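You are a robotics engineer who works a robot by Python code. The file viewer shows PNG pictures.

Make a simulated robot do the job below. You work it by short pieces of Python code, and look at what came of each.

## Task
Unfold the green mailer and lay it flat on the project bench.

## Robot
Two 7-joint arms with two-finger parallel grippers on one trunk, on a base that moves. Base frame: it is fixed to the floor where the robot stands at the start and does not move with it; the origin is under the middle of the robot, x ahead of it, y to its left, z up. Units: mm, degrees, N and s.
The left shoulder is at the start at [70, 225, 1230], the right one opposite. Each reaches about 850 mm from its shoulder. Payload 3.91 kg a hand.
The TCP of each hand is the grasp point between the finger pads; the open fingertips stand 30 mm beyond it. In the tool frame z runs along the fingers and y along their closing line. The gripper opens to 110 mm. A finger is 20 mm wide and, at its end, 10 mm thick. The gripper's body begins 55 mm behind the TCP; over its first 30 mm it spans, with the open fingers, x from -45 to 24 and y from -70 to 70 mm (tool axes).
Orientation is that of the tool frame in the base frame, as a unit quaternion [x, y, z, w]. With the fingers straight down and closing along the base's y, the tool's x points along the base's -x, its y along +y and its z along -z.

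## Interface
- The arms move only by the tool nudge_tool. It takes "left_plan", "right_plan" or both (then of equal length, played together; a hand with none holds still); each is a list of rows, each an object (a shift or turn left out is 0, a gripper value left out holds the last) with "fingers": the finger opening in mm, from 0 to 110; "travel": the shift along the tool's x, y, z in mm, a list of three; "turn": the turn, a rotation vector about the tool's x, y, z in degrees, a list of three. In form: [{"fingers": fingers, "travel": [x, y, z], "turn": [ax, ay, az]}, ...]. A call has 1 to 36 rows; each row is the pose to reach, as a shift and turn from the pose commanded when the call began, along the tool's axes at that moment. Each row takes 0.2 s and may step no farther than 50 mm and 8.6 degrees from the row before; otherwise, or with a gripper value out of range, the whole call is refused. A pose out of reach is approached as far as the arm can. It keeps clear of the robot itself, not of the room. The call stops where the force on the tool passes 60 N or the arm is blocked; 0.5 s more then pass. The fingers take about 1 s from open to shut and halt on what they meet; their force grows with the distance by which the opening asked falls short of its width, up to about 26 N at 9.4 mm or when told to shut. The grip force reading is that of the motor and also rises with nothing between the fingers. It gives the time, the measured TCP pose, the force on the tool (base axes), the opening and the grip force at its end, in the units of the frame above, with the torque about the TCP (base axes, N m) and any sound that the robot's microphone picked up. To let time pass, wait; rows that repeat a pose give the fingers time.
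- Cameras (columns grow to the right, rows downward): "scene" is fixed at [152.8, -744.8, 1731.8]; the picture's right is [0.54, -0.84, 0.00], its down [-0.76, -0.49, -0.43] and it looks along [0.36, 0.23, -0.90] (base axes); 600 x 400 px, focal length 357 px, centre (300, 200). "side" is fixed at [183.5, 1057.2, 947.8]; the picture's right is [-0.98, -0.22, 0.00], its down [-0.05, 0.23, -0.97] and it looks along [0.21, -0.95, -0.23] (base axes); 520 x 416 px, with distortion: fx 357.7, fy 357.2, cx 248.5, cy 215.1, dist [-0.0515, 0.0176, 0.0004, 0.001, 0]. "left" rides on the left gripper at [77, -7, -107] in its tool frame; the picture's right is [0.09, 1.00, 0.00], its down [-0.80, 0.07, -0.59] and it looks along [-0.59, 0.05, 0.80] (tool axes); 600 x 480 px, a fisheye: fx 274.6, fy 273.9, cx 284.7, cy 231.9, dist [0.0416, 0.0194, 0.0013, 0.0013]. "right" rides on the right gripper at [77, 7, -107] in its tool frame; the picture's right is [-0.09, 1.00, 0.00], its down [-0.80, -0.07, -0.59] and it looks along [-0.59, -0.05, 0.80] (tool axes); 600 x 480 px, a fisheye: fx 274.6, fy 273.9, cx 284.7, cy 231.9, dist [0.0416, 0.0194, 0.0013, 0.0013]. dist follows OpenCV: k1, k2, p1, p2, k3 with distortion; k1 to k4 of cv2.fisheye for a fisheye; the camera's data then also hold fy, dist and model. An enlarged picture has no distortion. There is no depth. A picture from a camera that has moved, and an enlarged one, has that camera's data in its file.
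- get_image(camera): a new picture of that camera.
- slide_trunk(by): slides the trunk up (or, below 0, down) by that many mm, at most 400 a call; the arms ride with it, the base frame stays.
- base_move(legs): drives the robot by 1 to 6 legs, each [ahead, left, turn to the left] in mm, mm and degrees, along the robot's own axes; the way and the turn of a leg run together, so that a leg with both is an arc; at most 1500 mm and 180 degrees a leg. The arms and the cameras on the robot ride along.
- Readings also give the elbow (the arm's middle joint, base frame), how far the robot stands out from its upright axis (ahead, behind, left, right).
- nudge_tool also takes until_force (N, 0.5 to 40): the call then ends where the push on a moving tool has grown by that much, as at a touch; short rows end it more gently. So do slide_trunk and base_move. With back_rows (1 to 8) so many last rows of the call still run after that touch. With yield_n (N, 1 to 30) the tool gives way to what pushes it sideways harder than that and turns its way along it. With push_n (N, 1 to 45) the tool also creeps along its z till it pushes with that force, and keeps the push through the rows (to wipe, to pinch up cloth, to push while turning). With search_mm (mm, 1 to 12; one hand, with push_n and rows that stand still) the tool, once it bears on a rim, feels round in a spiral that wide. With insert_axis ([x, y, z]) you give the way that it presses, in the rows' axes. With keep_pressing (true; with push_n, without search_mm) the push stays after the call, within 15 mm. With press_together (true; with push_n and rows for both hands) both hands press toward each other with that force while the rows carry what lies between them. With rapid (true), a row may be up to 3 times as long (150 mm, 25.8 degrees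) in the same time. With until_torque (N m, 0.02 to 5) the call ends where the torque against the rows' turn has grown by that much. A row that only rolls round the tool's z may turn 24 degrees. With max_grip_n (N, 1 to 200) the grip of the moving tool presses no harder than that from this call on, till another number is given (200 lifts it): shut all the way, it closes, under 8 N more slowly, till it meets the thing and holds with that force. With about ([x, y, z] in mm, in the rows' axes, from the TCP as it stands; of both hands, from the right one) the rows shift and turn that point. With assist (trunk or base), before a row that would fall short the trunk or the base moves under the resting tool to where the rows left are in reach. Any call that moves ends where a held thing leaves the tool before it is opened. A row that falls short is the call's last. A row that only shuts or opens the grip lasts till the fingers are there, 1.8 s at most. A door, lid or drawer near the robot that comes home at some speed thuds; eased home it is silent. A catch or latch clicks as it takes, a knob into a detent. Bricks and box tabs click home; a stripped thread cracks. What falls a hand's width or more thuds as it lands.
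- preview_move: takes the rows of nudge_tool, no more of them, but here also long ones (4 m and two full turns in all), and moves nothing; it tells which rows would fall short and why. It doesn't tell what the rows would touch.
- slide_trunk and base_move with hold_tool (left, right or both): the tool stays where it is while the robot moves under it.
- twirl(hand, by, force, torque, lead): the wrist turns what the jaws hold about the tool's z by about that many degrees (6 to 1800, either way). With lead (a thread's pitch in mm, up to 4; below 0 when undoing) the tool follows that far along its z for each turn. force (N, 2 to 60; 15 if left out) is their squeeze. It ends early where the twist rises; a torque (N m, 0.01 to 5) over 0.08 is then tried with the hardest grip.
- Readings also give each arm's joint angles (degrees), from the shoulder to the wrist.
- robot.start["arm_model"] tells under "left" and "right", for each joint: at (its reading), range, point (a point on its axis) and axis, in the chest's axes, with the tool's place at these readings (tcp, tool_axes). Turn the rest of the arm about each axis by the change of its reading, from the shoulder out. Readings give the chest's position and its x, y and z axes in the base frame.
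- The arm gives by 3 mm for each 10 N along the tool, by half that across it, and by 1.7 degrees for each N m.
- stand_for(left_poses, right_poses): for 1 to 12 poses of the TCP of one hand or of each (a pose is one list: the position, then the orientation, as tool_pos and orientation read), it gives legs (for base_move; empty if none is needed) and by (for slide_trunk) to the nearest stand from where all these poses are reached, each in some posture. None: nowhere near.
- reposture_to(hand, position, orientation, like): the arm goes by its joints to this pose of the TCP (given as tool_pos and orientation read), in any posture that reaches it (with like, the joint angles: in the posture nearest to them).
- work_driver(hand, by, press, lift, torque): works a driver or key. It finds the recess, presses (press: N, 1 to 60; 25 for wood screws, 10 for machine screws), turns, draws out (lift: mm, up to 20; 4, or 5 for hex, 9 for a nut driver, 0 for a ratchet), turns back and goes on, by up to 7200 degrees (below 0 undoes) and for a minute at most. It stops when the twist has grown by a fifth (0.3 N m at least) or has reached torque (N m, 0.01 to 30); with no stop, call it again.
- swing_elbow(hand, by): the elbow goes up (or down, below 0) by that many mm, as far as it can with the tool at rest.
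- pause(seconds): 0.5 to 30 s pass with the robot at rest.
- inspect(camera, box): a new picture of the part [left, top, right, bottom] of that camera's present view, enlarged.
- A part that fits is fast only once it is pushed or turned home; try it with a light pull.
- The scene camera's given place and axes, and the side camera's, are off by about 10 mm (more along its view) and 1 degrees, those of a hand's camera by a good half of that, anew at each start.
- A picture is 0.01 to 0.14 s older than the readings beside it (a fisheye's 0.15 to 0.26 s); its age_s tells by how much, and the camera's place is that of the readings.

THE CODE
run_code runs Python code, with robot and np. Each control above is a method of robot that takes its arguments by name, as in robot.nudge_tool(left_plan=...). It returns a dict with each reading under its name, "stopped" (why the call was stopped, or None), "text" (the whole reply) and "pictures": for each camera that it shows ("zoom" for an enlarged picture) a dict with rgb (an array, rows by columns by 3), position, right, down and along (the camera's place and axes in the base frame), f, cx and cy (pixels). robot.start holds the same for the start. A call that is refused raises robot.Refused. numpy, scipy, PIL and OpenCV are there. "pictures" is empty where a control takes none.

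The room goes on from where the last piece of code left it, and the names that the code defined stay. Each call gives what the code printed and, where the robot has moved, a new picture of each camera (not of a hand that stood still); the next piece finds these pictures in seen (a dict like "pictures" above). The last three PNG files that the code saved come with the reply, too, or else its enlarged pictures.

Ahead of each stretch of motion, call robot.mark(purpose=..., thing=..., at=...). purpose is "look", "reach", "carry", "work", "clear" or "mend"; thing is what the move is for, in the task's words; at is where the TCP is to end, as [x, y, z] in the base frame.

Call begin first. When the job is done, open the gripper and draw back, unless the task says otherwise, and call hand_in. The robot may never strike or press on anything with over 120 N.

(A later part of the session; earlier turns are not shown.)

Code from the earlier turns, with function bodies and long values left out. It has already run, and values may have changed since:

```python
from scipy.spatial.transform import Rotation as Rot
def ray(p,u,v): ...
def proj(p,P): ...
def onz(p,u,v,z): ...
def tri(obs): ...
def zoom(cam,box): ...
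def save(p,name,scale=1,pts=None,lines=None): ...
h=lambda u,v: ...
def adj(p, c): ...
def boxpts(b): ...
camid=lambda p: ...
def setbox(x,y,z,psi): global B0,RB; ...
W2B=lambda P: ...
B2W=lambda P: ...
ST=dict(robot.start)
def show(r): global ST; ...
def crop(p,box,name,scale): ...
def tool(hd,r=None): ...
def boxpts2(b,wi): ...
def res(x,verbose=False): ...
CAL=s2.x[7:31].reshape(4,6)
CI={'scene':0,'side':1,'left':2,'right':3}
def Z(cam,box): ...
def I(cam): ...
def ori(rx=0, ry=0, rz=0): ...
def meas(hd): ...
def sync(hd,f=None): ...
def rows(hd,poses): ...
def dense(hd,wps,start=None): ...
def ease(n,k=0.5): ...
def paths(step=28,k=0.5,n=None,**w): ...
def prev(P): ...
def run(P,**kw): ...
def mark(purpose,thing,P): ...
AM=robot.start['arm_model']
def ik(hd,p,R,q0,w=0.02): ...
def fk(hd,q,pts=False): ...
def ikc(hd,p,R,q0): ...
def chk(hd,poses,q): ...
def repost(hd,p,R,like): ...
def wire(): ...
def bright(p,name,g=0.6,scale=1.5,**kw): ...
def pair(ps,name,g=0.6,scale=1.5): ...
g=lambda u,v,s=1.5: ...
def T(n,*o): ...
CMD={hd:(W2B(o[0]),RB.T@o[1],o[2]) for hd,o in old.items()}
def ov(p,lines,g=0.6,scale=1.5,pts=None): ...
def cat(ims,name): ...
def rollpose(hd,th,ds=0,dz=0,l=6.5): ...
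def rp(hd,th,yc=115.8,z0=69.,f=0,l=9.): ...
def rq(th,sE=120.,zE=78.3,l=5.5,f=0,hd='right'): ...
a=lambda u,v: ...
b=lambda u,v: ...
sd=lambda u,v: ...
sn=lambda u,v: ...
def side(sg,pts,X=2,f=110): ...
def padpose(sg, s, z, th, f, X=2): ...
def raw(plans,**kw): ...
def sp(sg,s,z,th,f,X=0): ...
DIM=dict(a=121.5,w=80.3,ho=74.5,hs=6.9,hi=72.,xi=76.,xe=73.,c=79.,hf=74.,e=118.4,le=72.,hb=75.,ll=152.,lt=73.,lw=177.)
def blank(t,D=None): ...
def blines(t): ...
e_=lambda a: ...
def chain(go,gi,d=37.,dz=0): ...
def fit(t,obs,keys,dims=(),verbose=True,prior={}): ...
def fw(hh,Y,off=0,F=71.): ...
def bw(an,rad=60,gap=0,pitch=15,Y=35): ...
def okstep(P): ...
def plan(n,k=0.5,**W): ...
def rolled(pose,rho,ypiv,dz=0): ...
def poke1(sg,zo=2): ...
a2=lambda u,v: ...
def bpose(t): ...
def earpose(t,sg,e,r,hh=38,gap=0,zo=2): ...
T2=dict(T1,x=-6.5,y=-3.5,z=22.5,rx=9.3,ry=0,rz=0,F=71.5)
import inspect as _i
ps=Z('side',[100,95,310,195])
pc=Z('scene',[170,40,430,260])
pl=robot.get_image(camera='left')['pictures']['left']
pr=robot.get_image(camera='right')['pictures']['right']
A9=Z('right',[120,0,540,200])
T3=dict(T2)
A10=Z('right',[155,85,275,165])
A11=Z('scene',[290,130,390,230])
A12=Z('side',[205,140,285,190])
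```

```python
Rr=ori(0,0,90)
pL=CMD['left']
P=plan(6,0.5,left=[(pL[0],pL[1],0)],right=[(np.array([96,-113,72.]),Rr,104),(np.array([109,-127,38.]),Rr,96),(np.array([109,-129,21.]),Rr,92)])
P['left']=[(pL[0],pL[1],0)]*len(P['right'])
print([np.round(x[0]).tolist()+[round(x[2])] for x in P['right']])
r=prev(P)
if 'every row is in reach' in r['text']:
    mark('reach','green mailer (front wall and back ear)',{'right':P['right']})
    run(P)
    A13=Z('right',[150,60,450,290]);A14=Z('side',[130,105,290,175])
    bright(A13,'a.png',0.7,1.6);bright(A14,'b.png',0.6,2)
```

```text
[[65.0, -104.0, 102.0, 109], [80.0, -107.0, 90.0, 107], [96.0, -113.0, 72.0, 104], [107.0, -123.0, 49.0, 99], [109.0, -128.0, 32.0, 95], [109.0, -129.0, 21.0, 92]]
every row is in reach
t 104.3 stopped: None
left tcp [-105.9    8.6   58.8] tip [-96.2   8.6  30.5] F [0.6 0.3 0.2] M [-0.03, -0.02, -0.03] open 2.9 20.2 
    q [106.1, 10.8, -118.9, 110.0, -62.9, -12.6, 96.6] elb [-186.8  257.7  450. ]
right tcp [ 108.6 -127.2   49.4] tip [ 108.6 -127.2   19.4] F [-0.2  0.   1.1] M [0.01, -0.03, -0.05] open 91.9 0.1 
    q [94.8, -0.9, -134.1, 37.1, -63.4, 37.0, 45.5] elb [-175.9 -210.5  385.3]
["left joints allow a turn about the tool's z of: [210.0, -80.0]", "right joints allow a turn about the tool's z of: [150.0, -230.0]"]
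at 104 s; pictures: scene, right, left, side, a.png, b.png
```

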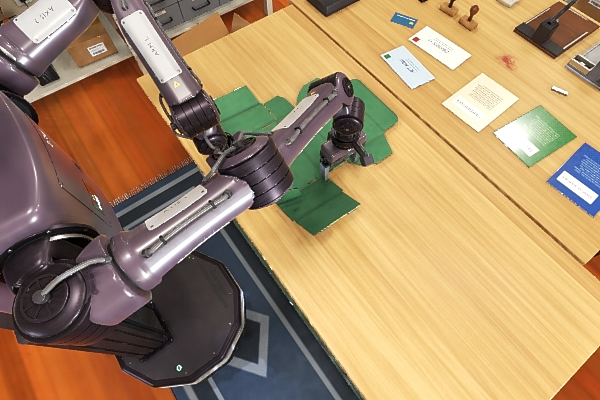

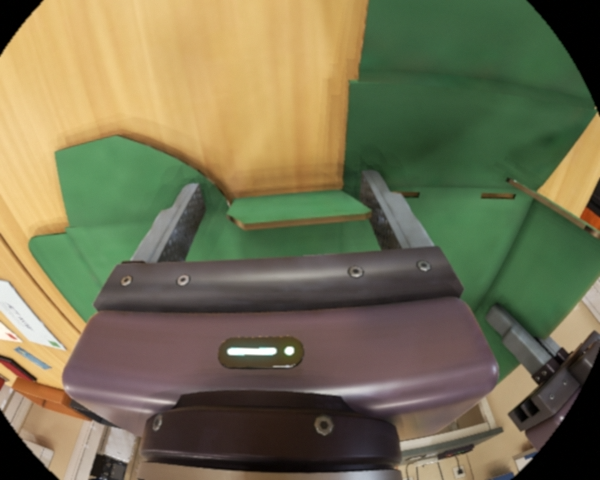

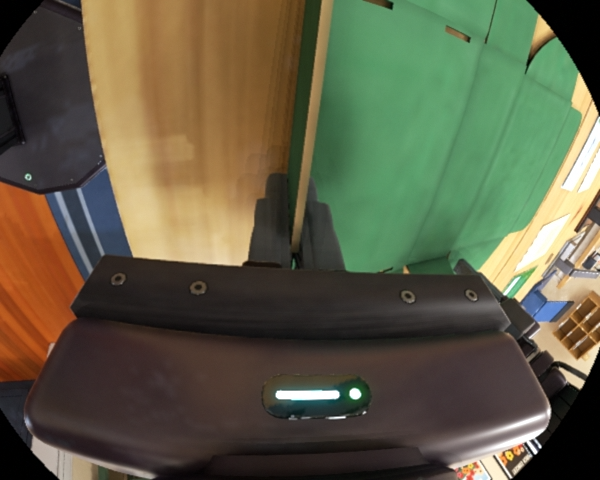

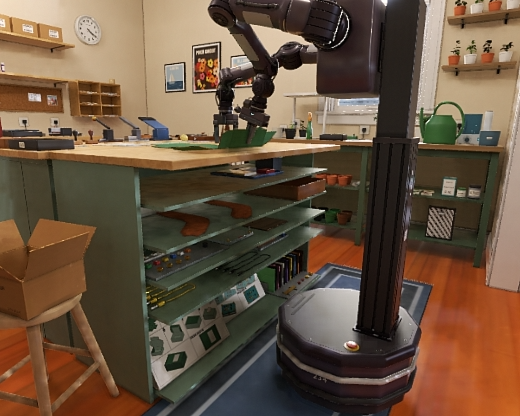

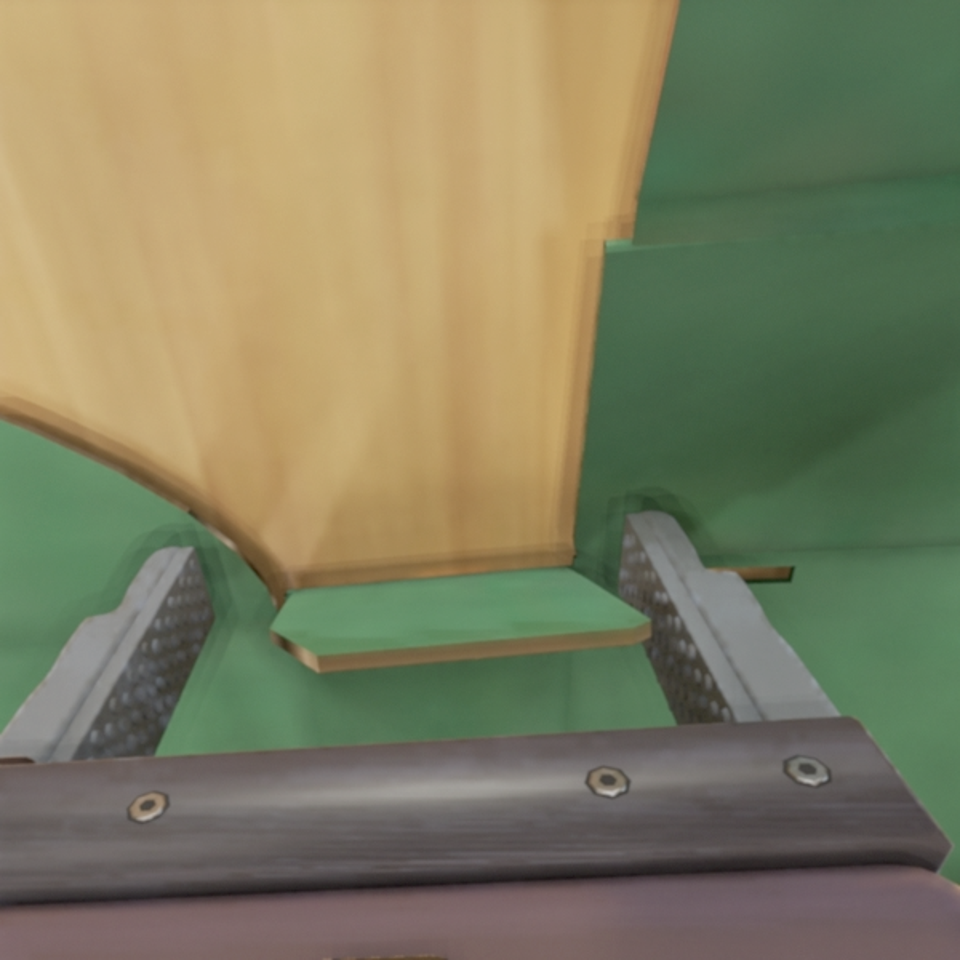

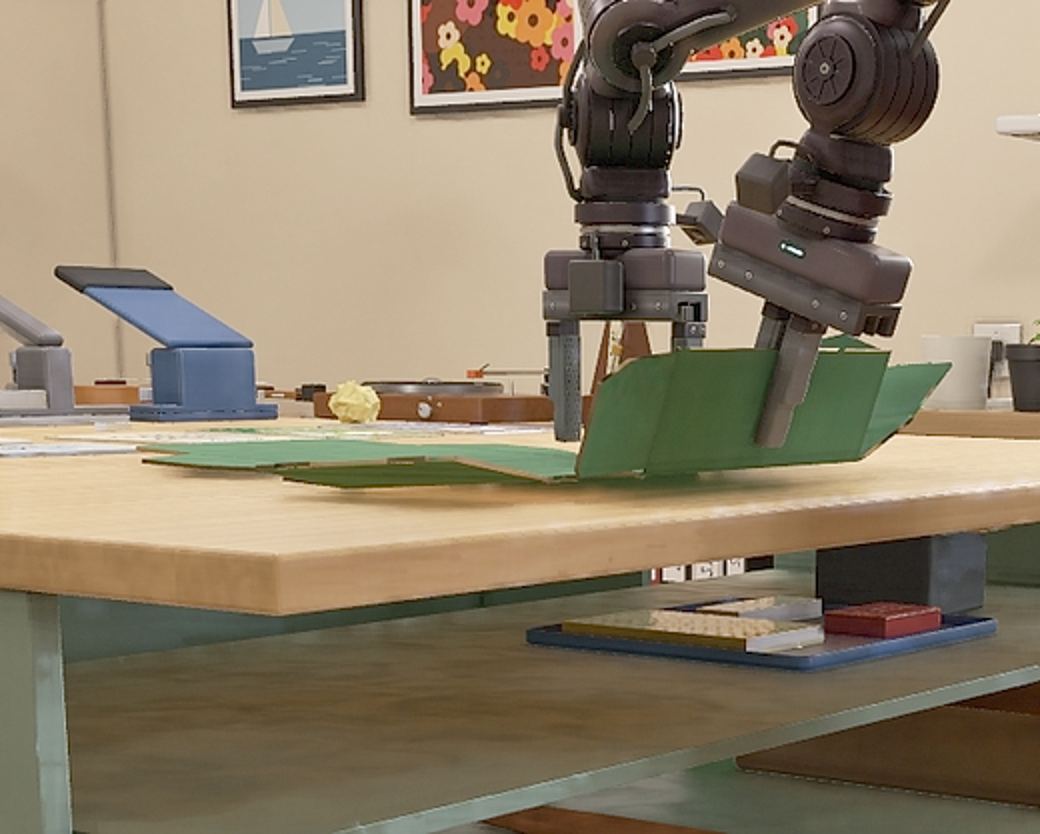

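```python
T4=dict(T3);T4.update(x=-9,y=0,z=5,ry=3.5,B=5,oL=0,F=74.5)
A15=Z('side',[145,125,275,165]);A16=Z('left',[200,0,590,290]);A17=Z('scene',[200,70,410,245])
cat([ov(A15,blines(T4),0.6,3.5)[500:1000]],'a.png')
cat([ov(A13,blines(T4),0.7,1.6),ov(A16,blines(T4),0.7,1.6)],'b.png')
cat([ov(A17,blines(T4),0.7,2.5)],'c.png')
```

```text
at 104 s; pictures: a.png, b.png, c.png
```

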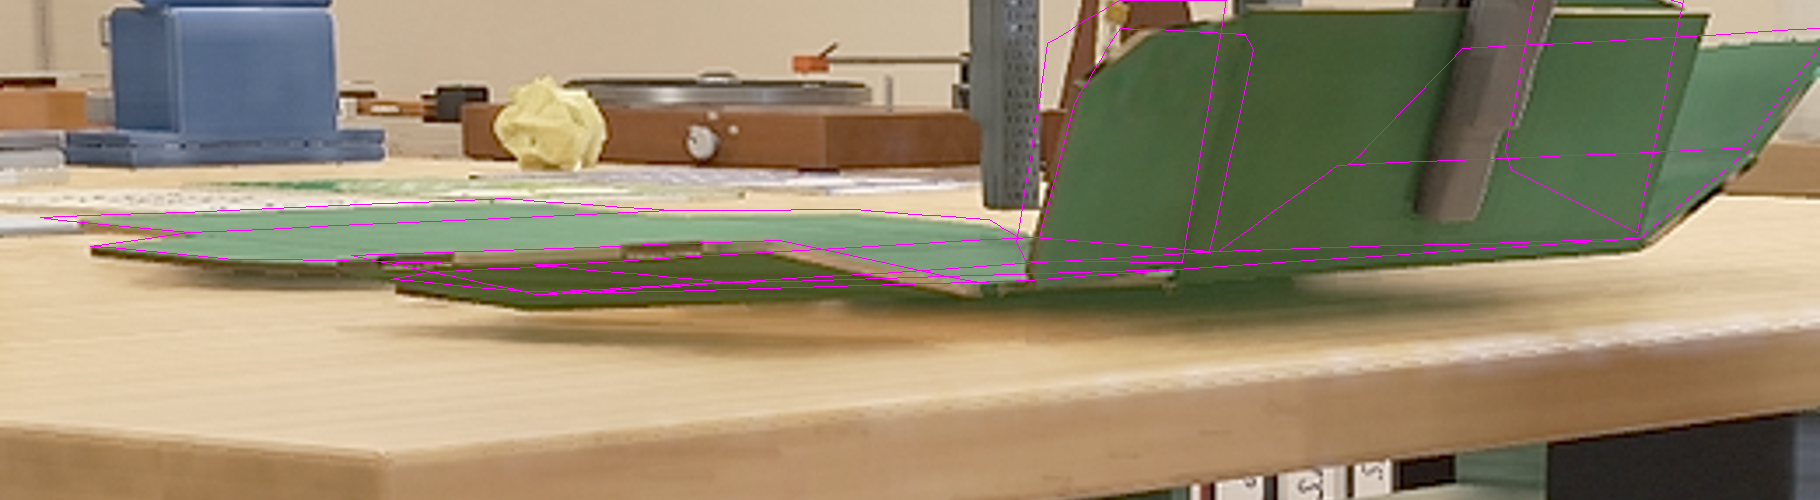

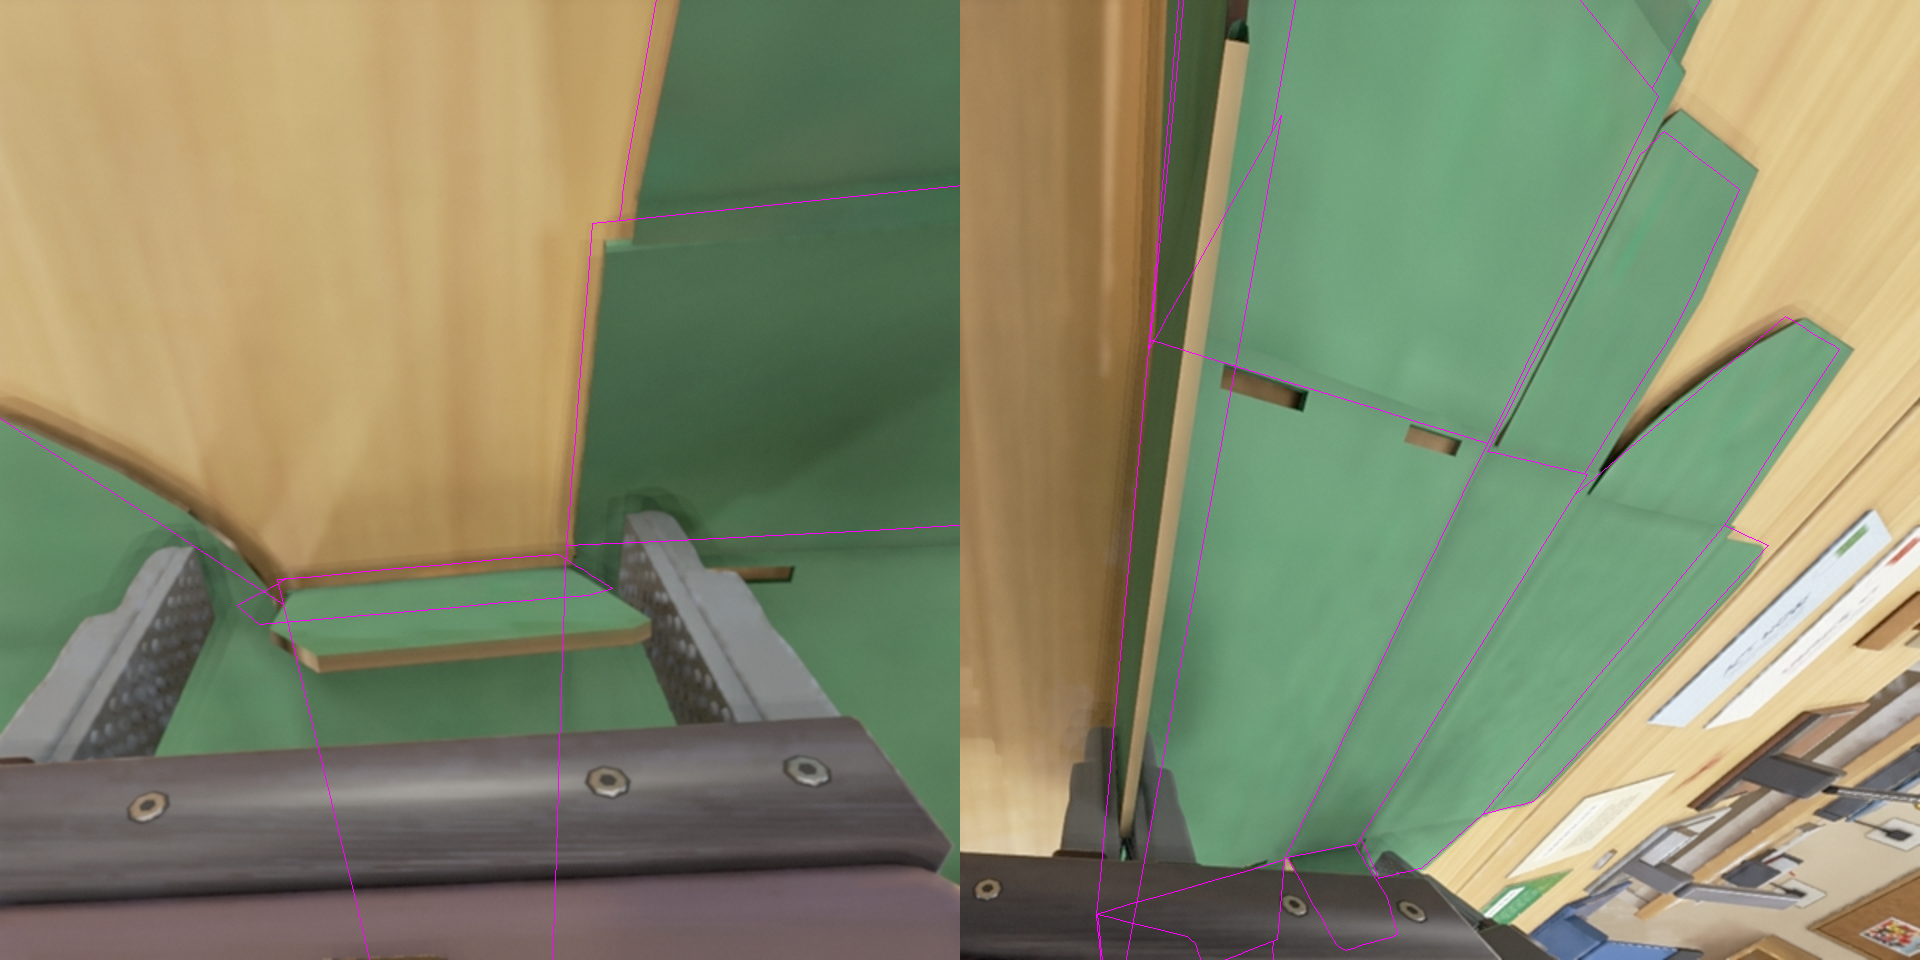

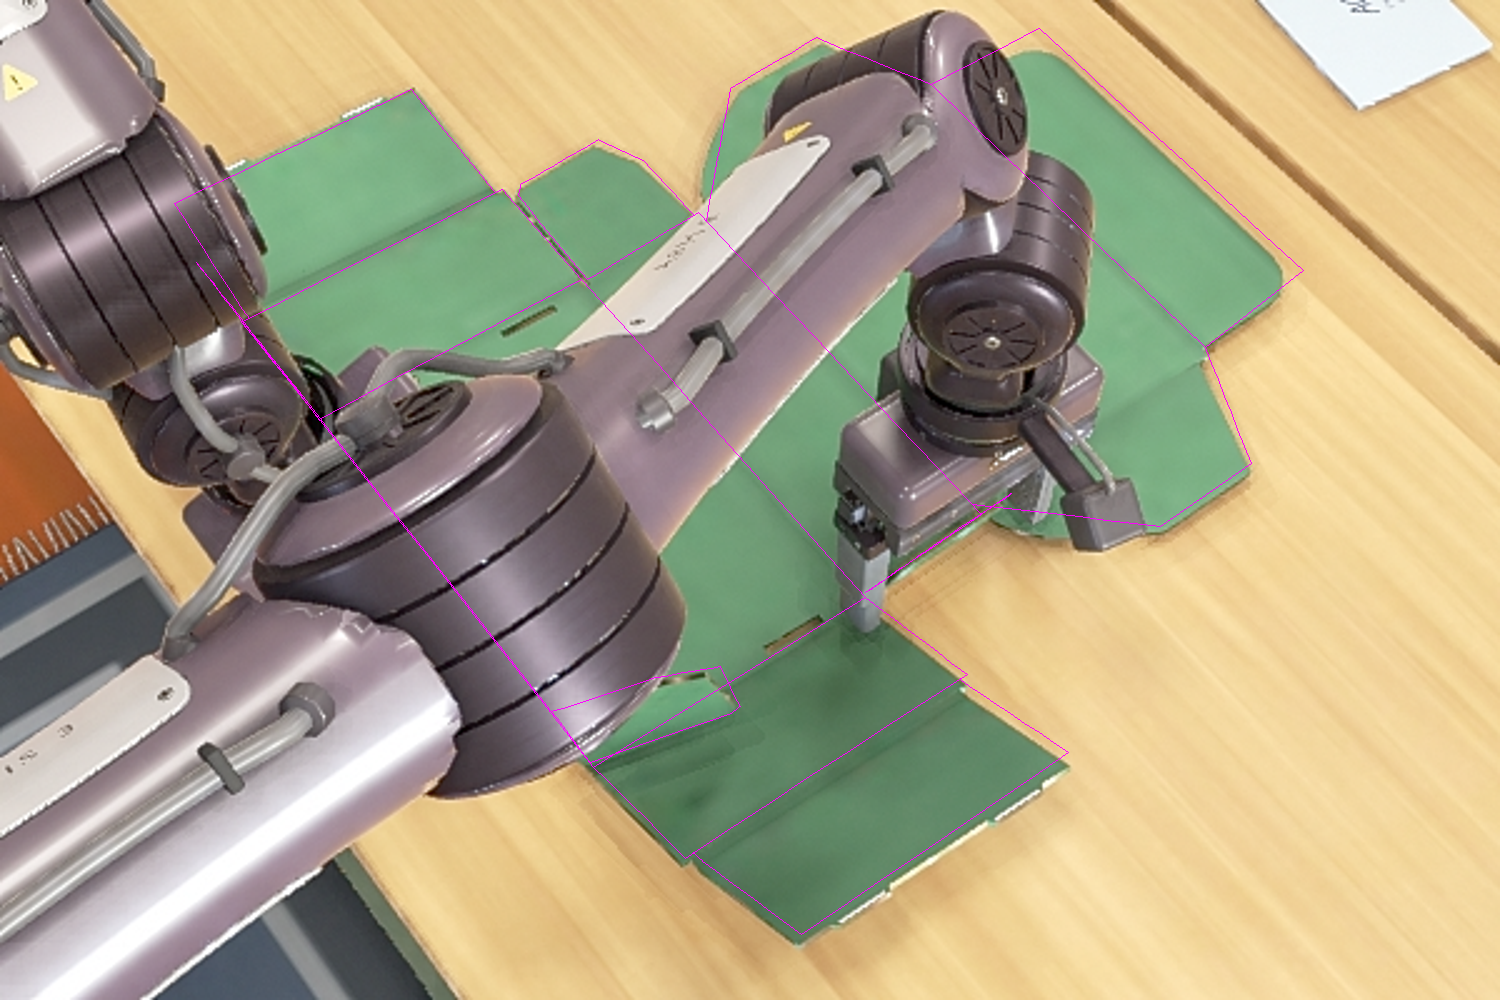

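```python
s15=lambda x,y:(A15,x/3.5,(y+500)/3.5);r13=lambda x,y:(A13,x/1.6,y/1.6);l16=lambda x,y:(A16,(x-960)/1.6,y/1.6);c17=lambda x,y:(A17,x/2.5,y/2.5)
obs=[('w1L',s15(91,250)),('e3Lb',s15(396,292)),('e2Lb',s15(522,309)),('ELb',s15(378,262)),('ELf',s15(776,248)),('H1Lf',s15(1000,291)),('TRf',s15(1707,15)),('S0Rf',s15(1642,249)),('e1Lf',s15(1030,278)),
('H1Rb',r13(605,243)),('e0Rb',r13(572,566)),('e5Rb',r13(288,590)),('e4Rb',r13(271,634)),('e3Rb',r13(320,662)),('e1Rb',r13(650,630)),
('H1Lb',l16(1685,72)),('S0Lb',l16(1494,446)),('e2Lb',l16(1682,110)),('e3Lb',l16(1757,169)),('w0L',l16(1806,320)),('w1L',l16(1853,349)),('TLf',l16(1237,40)),
('ELb',c17(415,92)),('H1Lb',c17(503,192)),('ERb',c17(1069,766)),('ERf',c17(797,944)),('H1Rb',c17(964,687)),('H1Rf',c17(683,866)),('w1R',c17(1250,474)),('w0R',c17(1160,533)),('e2Lb',c17(520,188)),('e3Lb',c17(596,146))]
T4.update(F=68)
T4=fit(T4,obs,['x','y','z','rx','ry','rz','F','B','lid','oL','h2L','oR','h2R','eLb','eRb','eLf'])
Pm=blank(T4)
for k in ['S0Lf','S0Rf','S0Lb','S0Rb','TRb','TLb','l2L','l2R','e0Rb','e1Rb','e4Rb','e5Rb','TLf','TRf']: print(k,Pm[k].round(1))
cat([ov(A15,blines(T4),0.6,3.5)[500:1000]],'a.png')
cat([ov(A13,blines(T4),0.7,1.6),ov(A16,blines(T4),0.7,1.6)],'b.png')
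print(CMD)
```

```text
{'x': -13.1, 'y': 1.2, 'z': 6.8, 'rx': 0.3, 'ry': 3.6, 'rz': -0.2, 'F': 70.9, 'B': 6.3, 'lid': -1.8, 'oL': 0.2, 'h2L': 7.1, 'oR': 18.7, 'h2R': 7.5, 'eLb': -1.1, 'eRb': 71.1, 'eLf': -1.2} {}
rms 2.8 [('ELb', 7.2), ('e5Rb', 4.2), ('e3Lb', 8.7), ('w0L', 6.9)]
[[-0.6, -0.4, 3.2], [-0.4, -2.9, 2.0], [2.2, 3.3, -5.5], [-1.9, 0.7, 0.7]]
S0Lf [-92.5 122.1  14. ]
S0Rf [ -93.5 -118.9   12.5]
S0Lb [ 67.2 121.4   3.8]
S0Rb [  66.2 -119.6    2.4]
TRb [ 140.6 -117.8    5.9]
TLb [141.6 119.    7.3]
l2L [368.6 105.6  10.5]
l2R [ 367.6 -106.4    9.3]
e0Rb [  68.2 -117.5    2.5]
e1Rb [  68.1 -140.2   67.8]
e4Rb [ 136.  -133.3   50.1]
e5Rb [ 138.1 -117.8    5.8]
TLf [-112.4  119.6   85.7]
TRf [-113.4 -117.2   84.3]
{'left': (array([-95.4,  10. ,  31.7]), array([[-0. ,  0.9,  0.3],
       [ 1. ,  0. ,  0. ],
       [-0. ,  0.3, -0.9]]), 0), 'right': (array([ 109., -129.,   21.]), array([[-0., -1.,  0.],
       [-1.,  0.,  0.],
       [-0.,  0., -1.]]), 92.0)}
at 104 s; pictures: a.png, b.png
```

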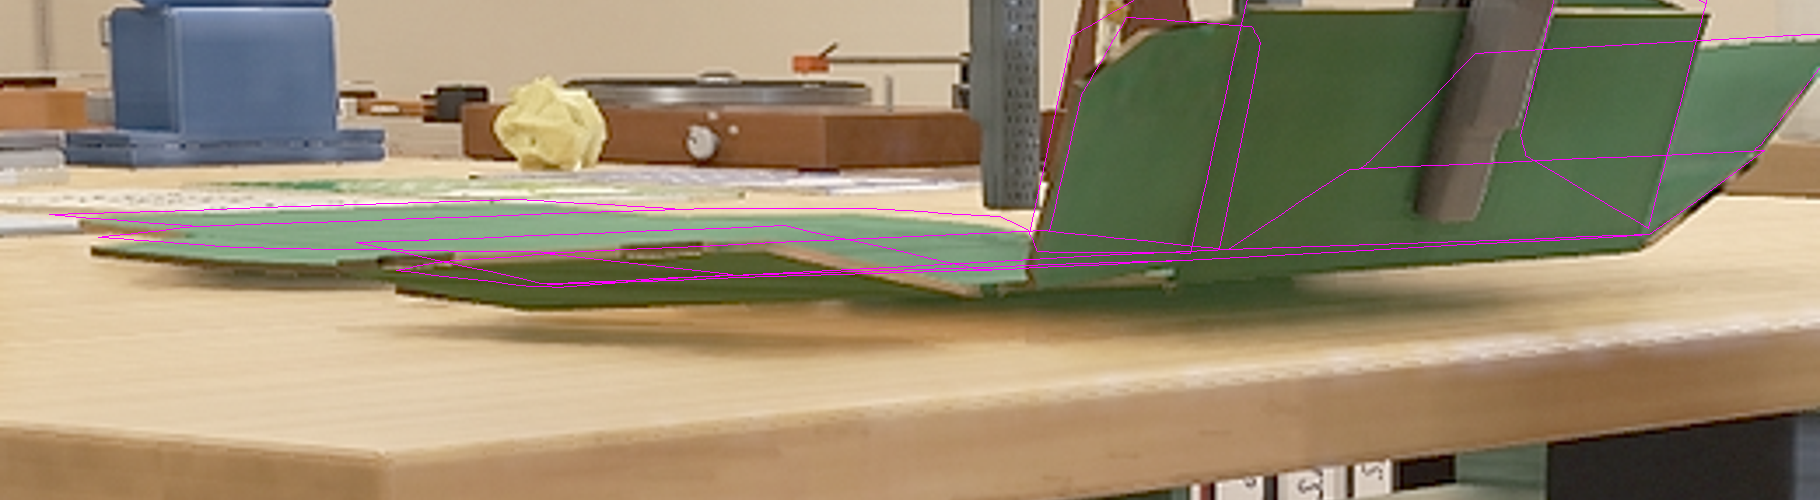

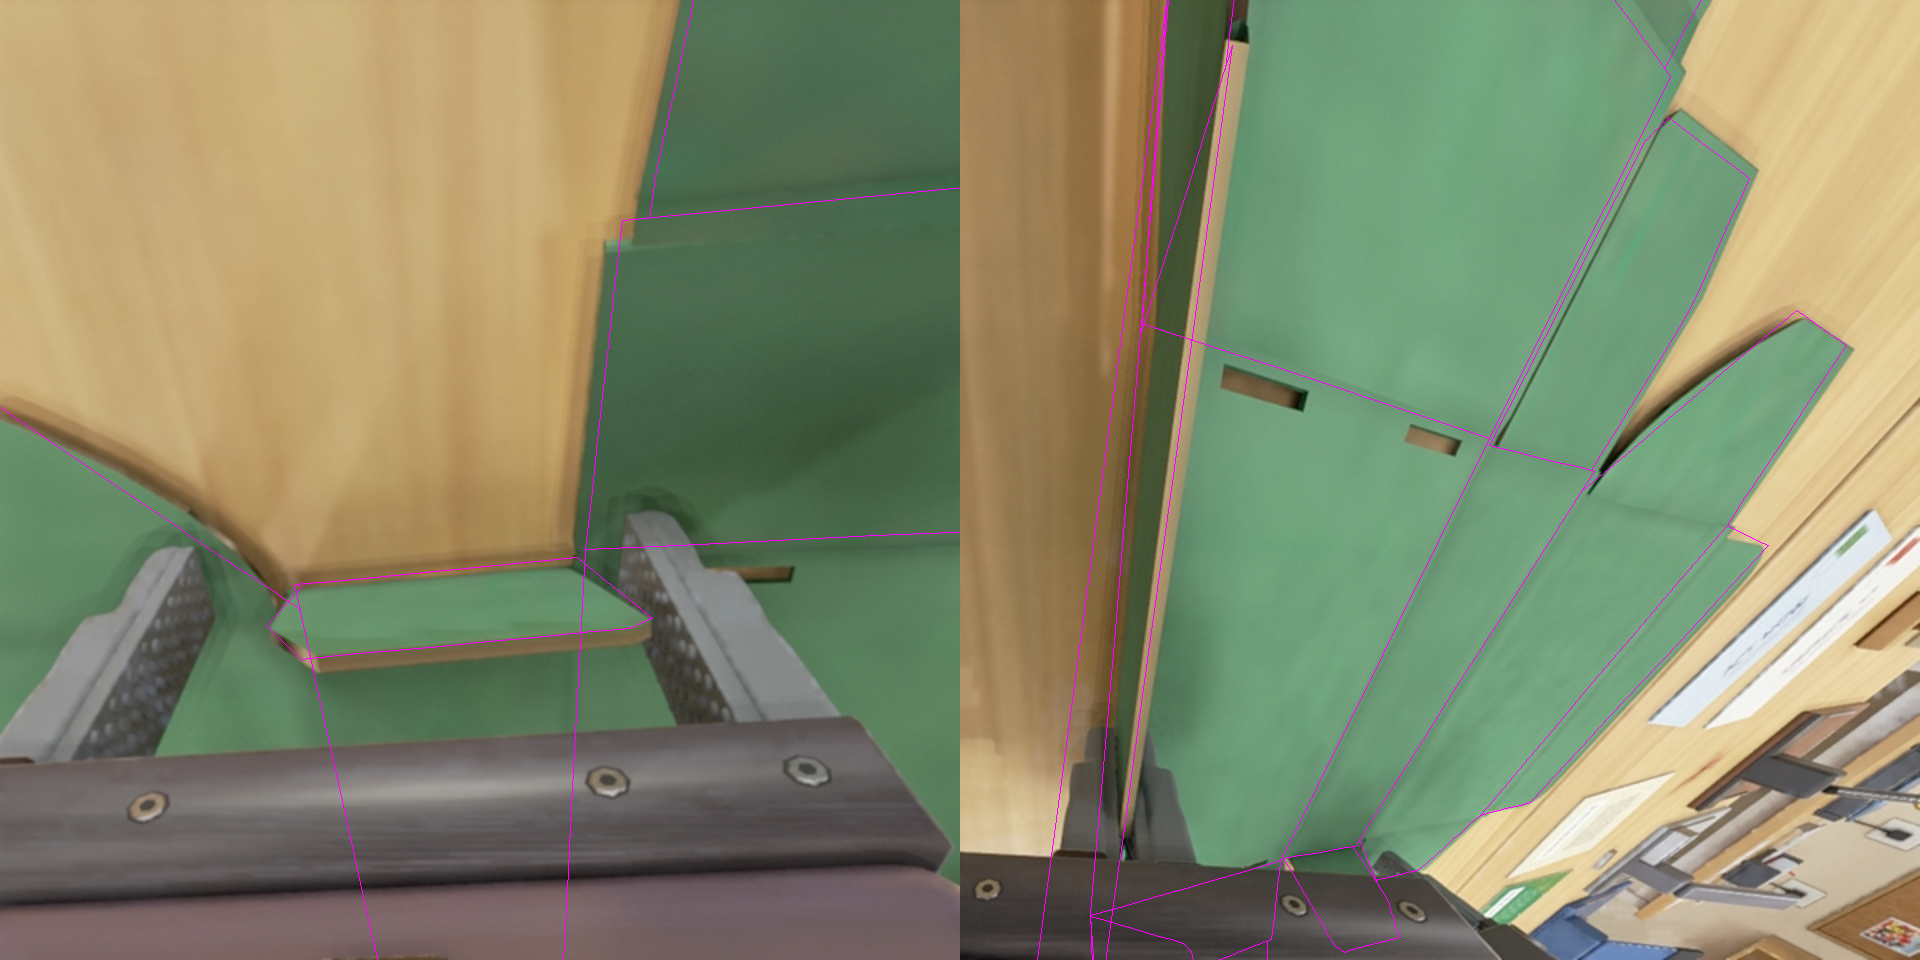

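```python
def Ry(a): return Rot.from_euler('y',a,degrees=True).as_matrix()
pL0=CMD['left']
g0=(np.array([104.5,-129,21.5]),ori(0,-2.7,90),61)
P={'right':[(np.array([106,-129,21.3]),ori(0,-1.8,90),61)]+[g0]*3}
mark('reach','green mailer (back-right ear)',P)
r=run(P)
Cb0=np.array([68,0,1.4])
def ridge(u):
    cf=11.4-8*u;ph=-3.6+(6.5+3.6)*u;be=2.7+(-14-2.7)*u
    Cb=np.array([68+160*(np.cos(np.radians(ph))-np.cos(np.radians(3.6))),0,cf+160*np.sin(np.radians(ph))])
    R=Ry(2.7-be)
    return (pL0[0]+[0,0,-8*u],pL0[1],0),(Cb+R@(g0[0]-Cb0),R@g0[1],61)
us=list(ease(6,0.6))+[1]
P={'right':[ridge(u)[1] for u in us],'left':[ridge(u)[0] for u in us]}
print([np.round(x[0],1).tolist() for x in P['right']])
if 63<ST['right_opening']<73 and np.linalg.norm(ST['right_force'])<8 and 'every row is in reach' in prev(P)['text']:
    mark('work','green mailer (back crease)',P)
    run(P)
A18=Z('side',[145,120,275,165]);A19=Z('right',[150,60,450,290])
T5=dict(T4);T5.update(x=-11.5,z=11,ry=-6.5,rx=0,B=-20.5,lid=14,F=77.5)
cat([ov(A18,blines(T5),0.6,3.5)[400:1100]],'a.png');cat([ov(A19,blines(T5),0.7,1.5)],'b.png')
```

```text
t 105.4 stopped: None
left tcp [-105.5    8.4   58.9] tip [-95.6   8.4  30.6] F [ 1.3 -0.   0.4] M [0.01, -0.05, 0.04] open 2.9 20.5 
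    q [106.7, 10.9, -118.4, 110.3, -63.5, -12.1, 97.0] elb [-185.9  260.1  445.6]
right tcp [ 103.7 -127.7   51.1] tip [ 105.3 -127.8   21.2] F [0.8 0.1 1.2] M [-0.0, -0.02, 0.0] open 67.1 16.5 
    q [96.9, 4.7, -127.4, 46.4, -63.9, 27.4, 47.2] elb [-176.1 -239.6  391. ]
["right joints allow a turn about the tool's z of: [150.0, -230.0]"]
[[105.1, -129.0, 22.2], [106.2, -129.0, 23.8], [107.3, -129.0, 26.0], [107.9, -129.0, 28.2], [108.0, -129.0, 29.6], [108.0, -129.0, 30.3], [108.0, -129.0, 30.3]]
right hand would fall short: row 4, 5, 6, 7 (row 4: joint 3 at its end (1 is at the shoulder); short by 6.0 mm and 6.0 degrees; another posture of the arm reaches the last pose; with assist the robot looks for a place from which the rows are in reach)
at 105 s; pictures: scene, right, side, a.png, b.png
```

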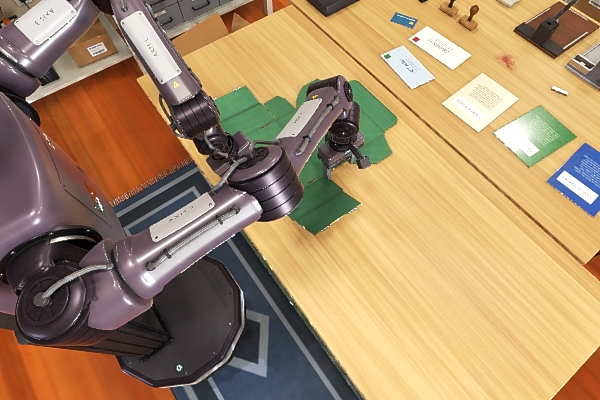

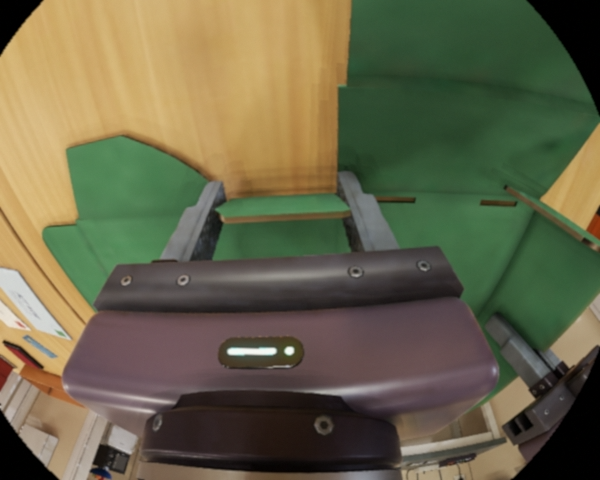

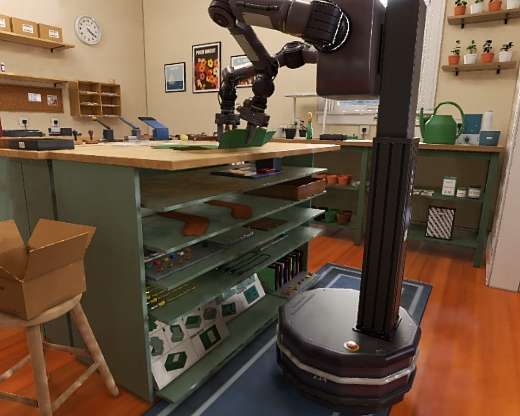

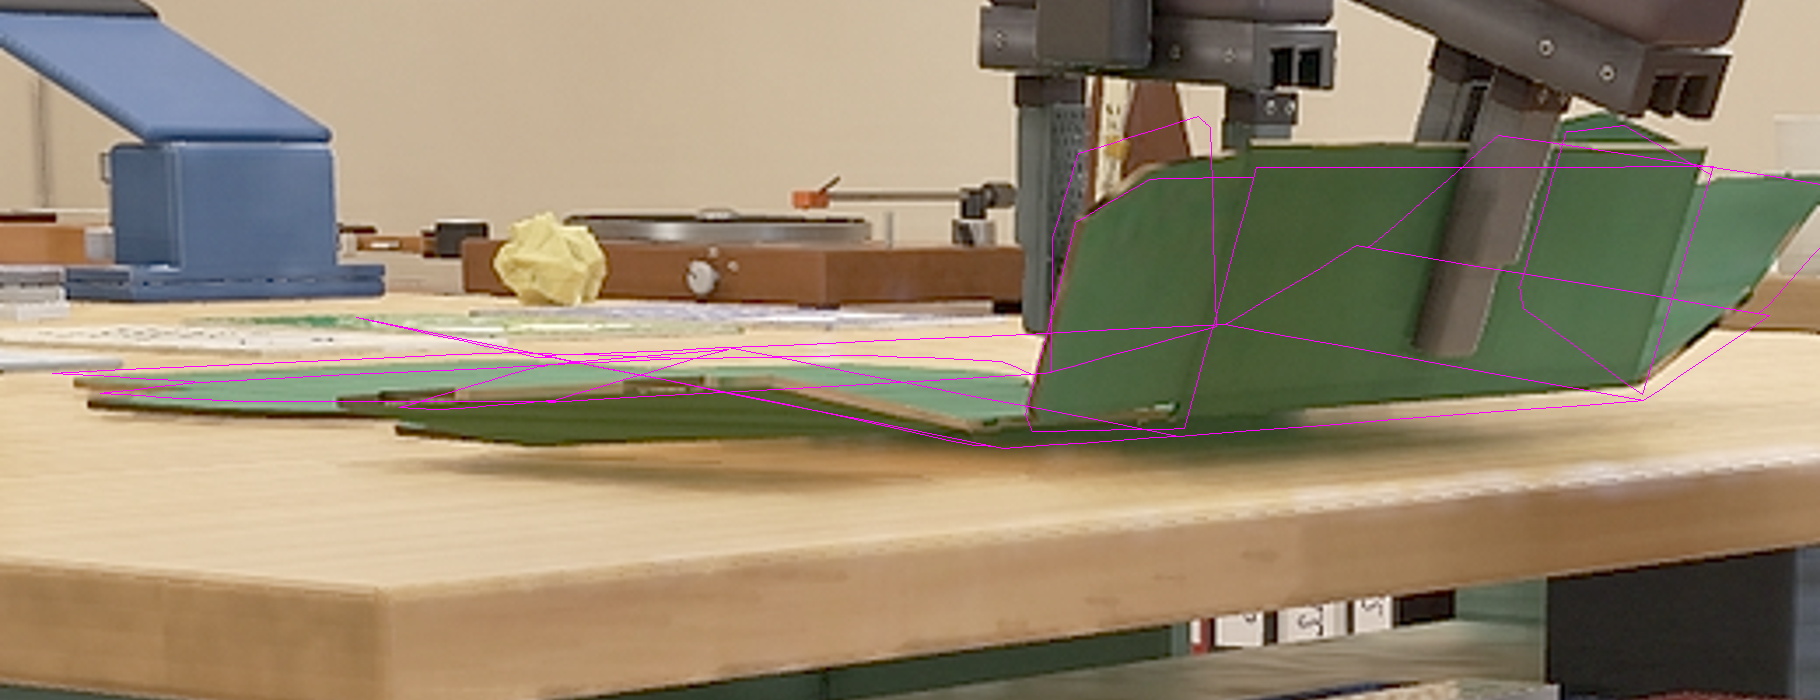

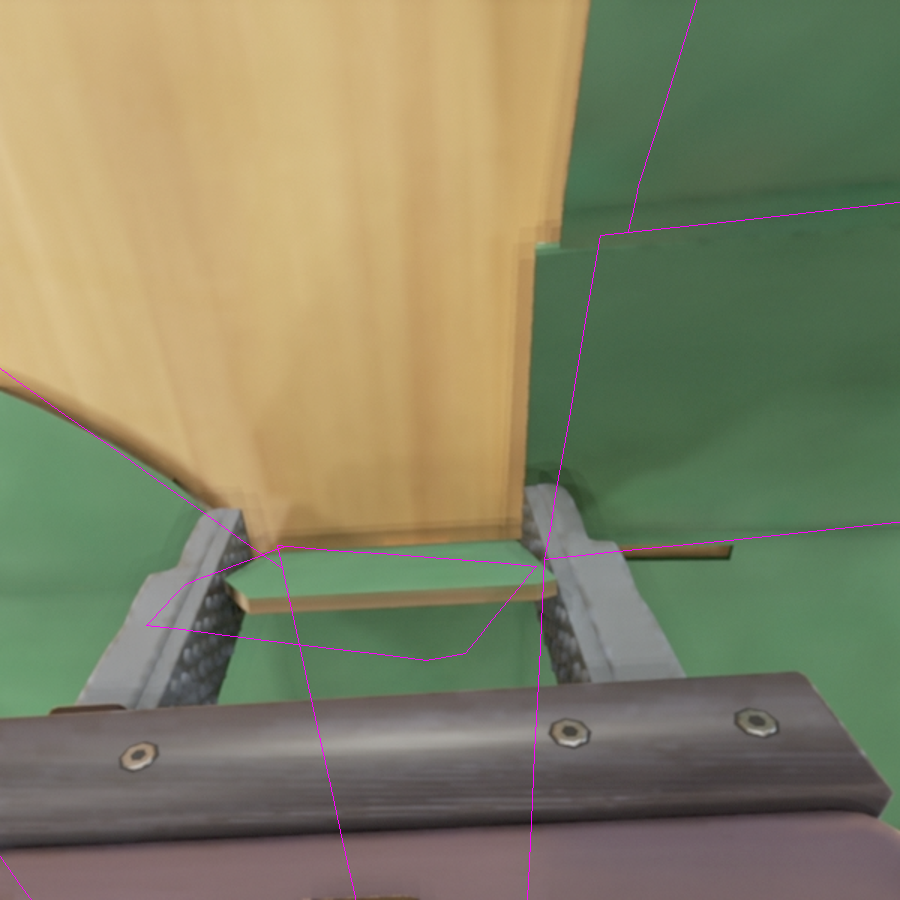

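```python
Cf0=np.array([-90.,0,11.4])
def ridge(u,be1=-7,dx=-14,tot=20.5):
    ph1=tot+be1
    cf=11.4-8*u;ph=-3.6+(ph1+3.6)*u;be=2.7+(be1-2.7)*u
    Cb=np.array([68+dx*u+160*(np.cos(np.radians(ph))-np.cos(np.radians(3.6))),0,cf+160*np.sin(np.radians(ph))])
    R=Ry(2.7-be);RL=Ry(-max(ph1-5,0)*u)
    return (Cf0+[dx*u,0,-8*u]+RL@(pL0[0]-Cf0),RL@pL0[1],0),(Cb+R@(g0[0]-Cb0),R@g0[1],61)
us=list(ease(7,0.6))+[1]
for be1 in (-10,-8,-6,-4,-2):
    P={'right':[ridge(u,be1)[1] for u in us],'left':[ridge(u,be1)[0] for u in us]}
    print(be1,np.round(P['right'][-1][0],1),np.round(P['left'][-1][0],1));prev(P)
print(AM['right']['range'],AM['left']['range'])
print({k:v for k,v in ST.items() if 'trunk' in k or 'chest' in k})
```

```text
-10 [  91.7 -129.    44.1] [-111.3   10.    23. ]
right hand would fall short: row 5, 6, 7, 8 (row 5: joint 3 at its end (1 is at the shoulder); short by 3.0 mm and 2.0 degrees; another posture of the arm reaches the last pose; with assist the robot looks for a place from which the rows are in reach)
-8 [  90.1 -129.    51. ] [-112.    10.    22.8]
every row is in reach
-6 [  88.3 -129.    57.8] [-112.7   10.    22.5]
every row is in reach
-4 [  86.3 -129.    64.5] [-113.3   10.    22.2]
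every row is in reach
-2 [  84.1 -129.    71.2] [-114.    10.    21.8]
every row is in reach
[[-66.0, 170.0], [-23.0, 147.0], [-147.0, 147.0], [2.0, 144.0], [-84.0, 84.0], [-115.0, 115.0], [-172.0, 172.0]] [[-66.0, 170.0], [-23.0, 147.0], [-147.0, 147.0], [2.0, 144.0], [-84.0, 84.0], [-115.0, 115.0], [-172.0, 172.0]]
{'trunk travel left (down, up)': [-724.0, 216.0], 'chest position': [75.4, -198.7, 1229.9], 'chest axes': [[0.9344, -0.3561, -0.005], [0.3561, 0.9345, 0.0003], [0.0045, -0.0021, 1.0]]}
at 105 s; pictures: scene, side
```

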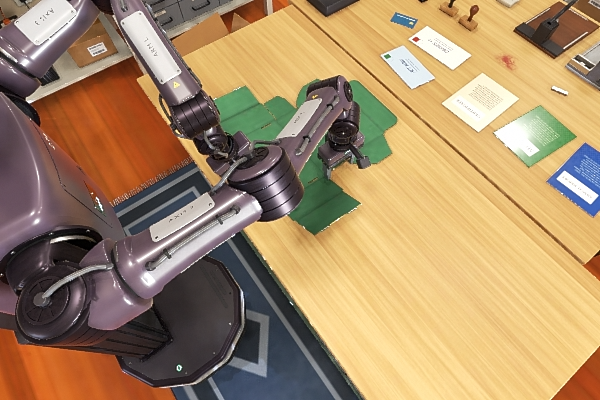

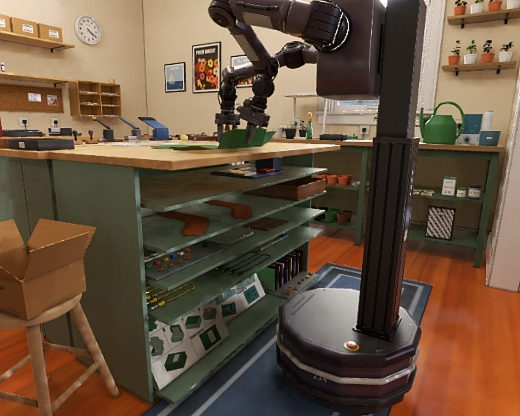

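```python
P={'right':[ridge(u,-6.5)[1] for u in us],'left':[ridge(u,-6.5)[0] for u in us]}
if 'every row is in reach' in prev(P)['text']:
    mark('work','green mailer (back crease)',P)
    run(P)
A18=Z('side',[145,120,275,165]);A19=Z('right',[150,60,450,290])
T5=dict(T4);T5.update(x=-104+80*np.cos(np.radians(14)),z=2+80*np.sin(np.radians(14)),ry=-14,rx=0,B=-20.5,lid=-2,F=76)
cat([ov(A18,blines(T5),0.6,3.5)[400:1100]],'a.png');cat([ov(A19,blines(T5),0.7,1.5)],'b.png')
```

```text
every row is in reach
t 107.4 stopped: None
left tcp [-125.5    8.1   50.5] tip [-111.3    8.1   24.1] F [ 2.8 -0.6  0.6] M [-0.19, -0.18, 0.17] open 2.9 19.5 
    q [105.3, 6.5, -120.9, 116.2, -65.9, -25.8, 107.9] elb [-185.4  236.5  440.9]
right tcp [  94.7 -126.2   84.9] tip [  91.5 -126.2   55.1] F [-1.3  1.2 -1.9] M [0.01, -0.07, -0.04] open 67.0 15.8 
    q [96.9, -5.9, -141.3, 30.4, -71.2, 51.4, 39.6] elb [-179.7 -185.9  390.4]
["left joints allow a turn about the tool's z of: [170.0, -70.0]", "right joints allow a turn about the tool's z of: [140.0, -220.0]"]
at 107 s; pictures: scene, right, left, side, a.png, b.png
```

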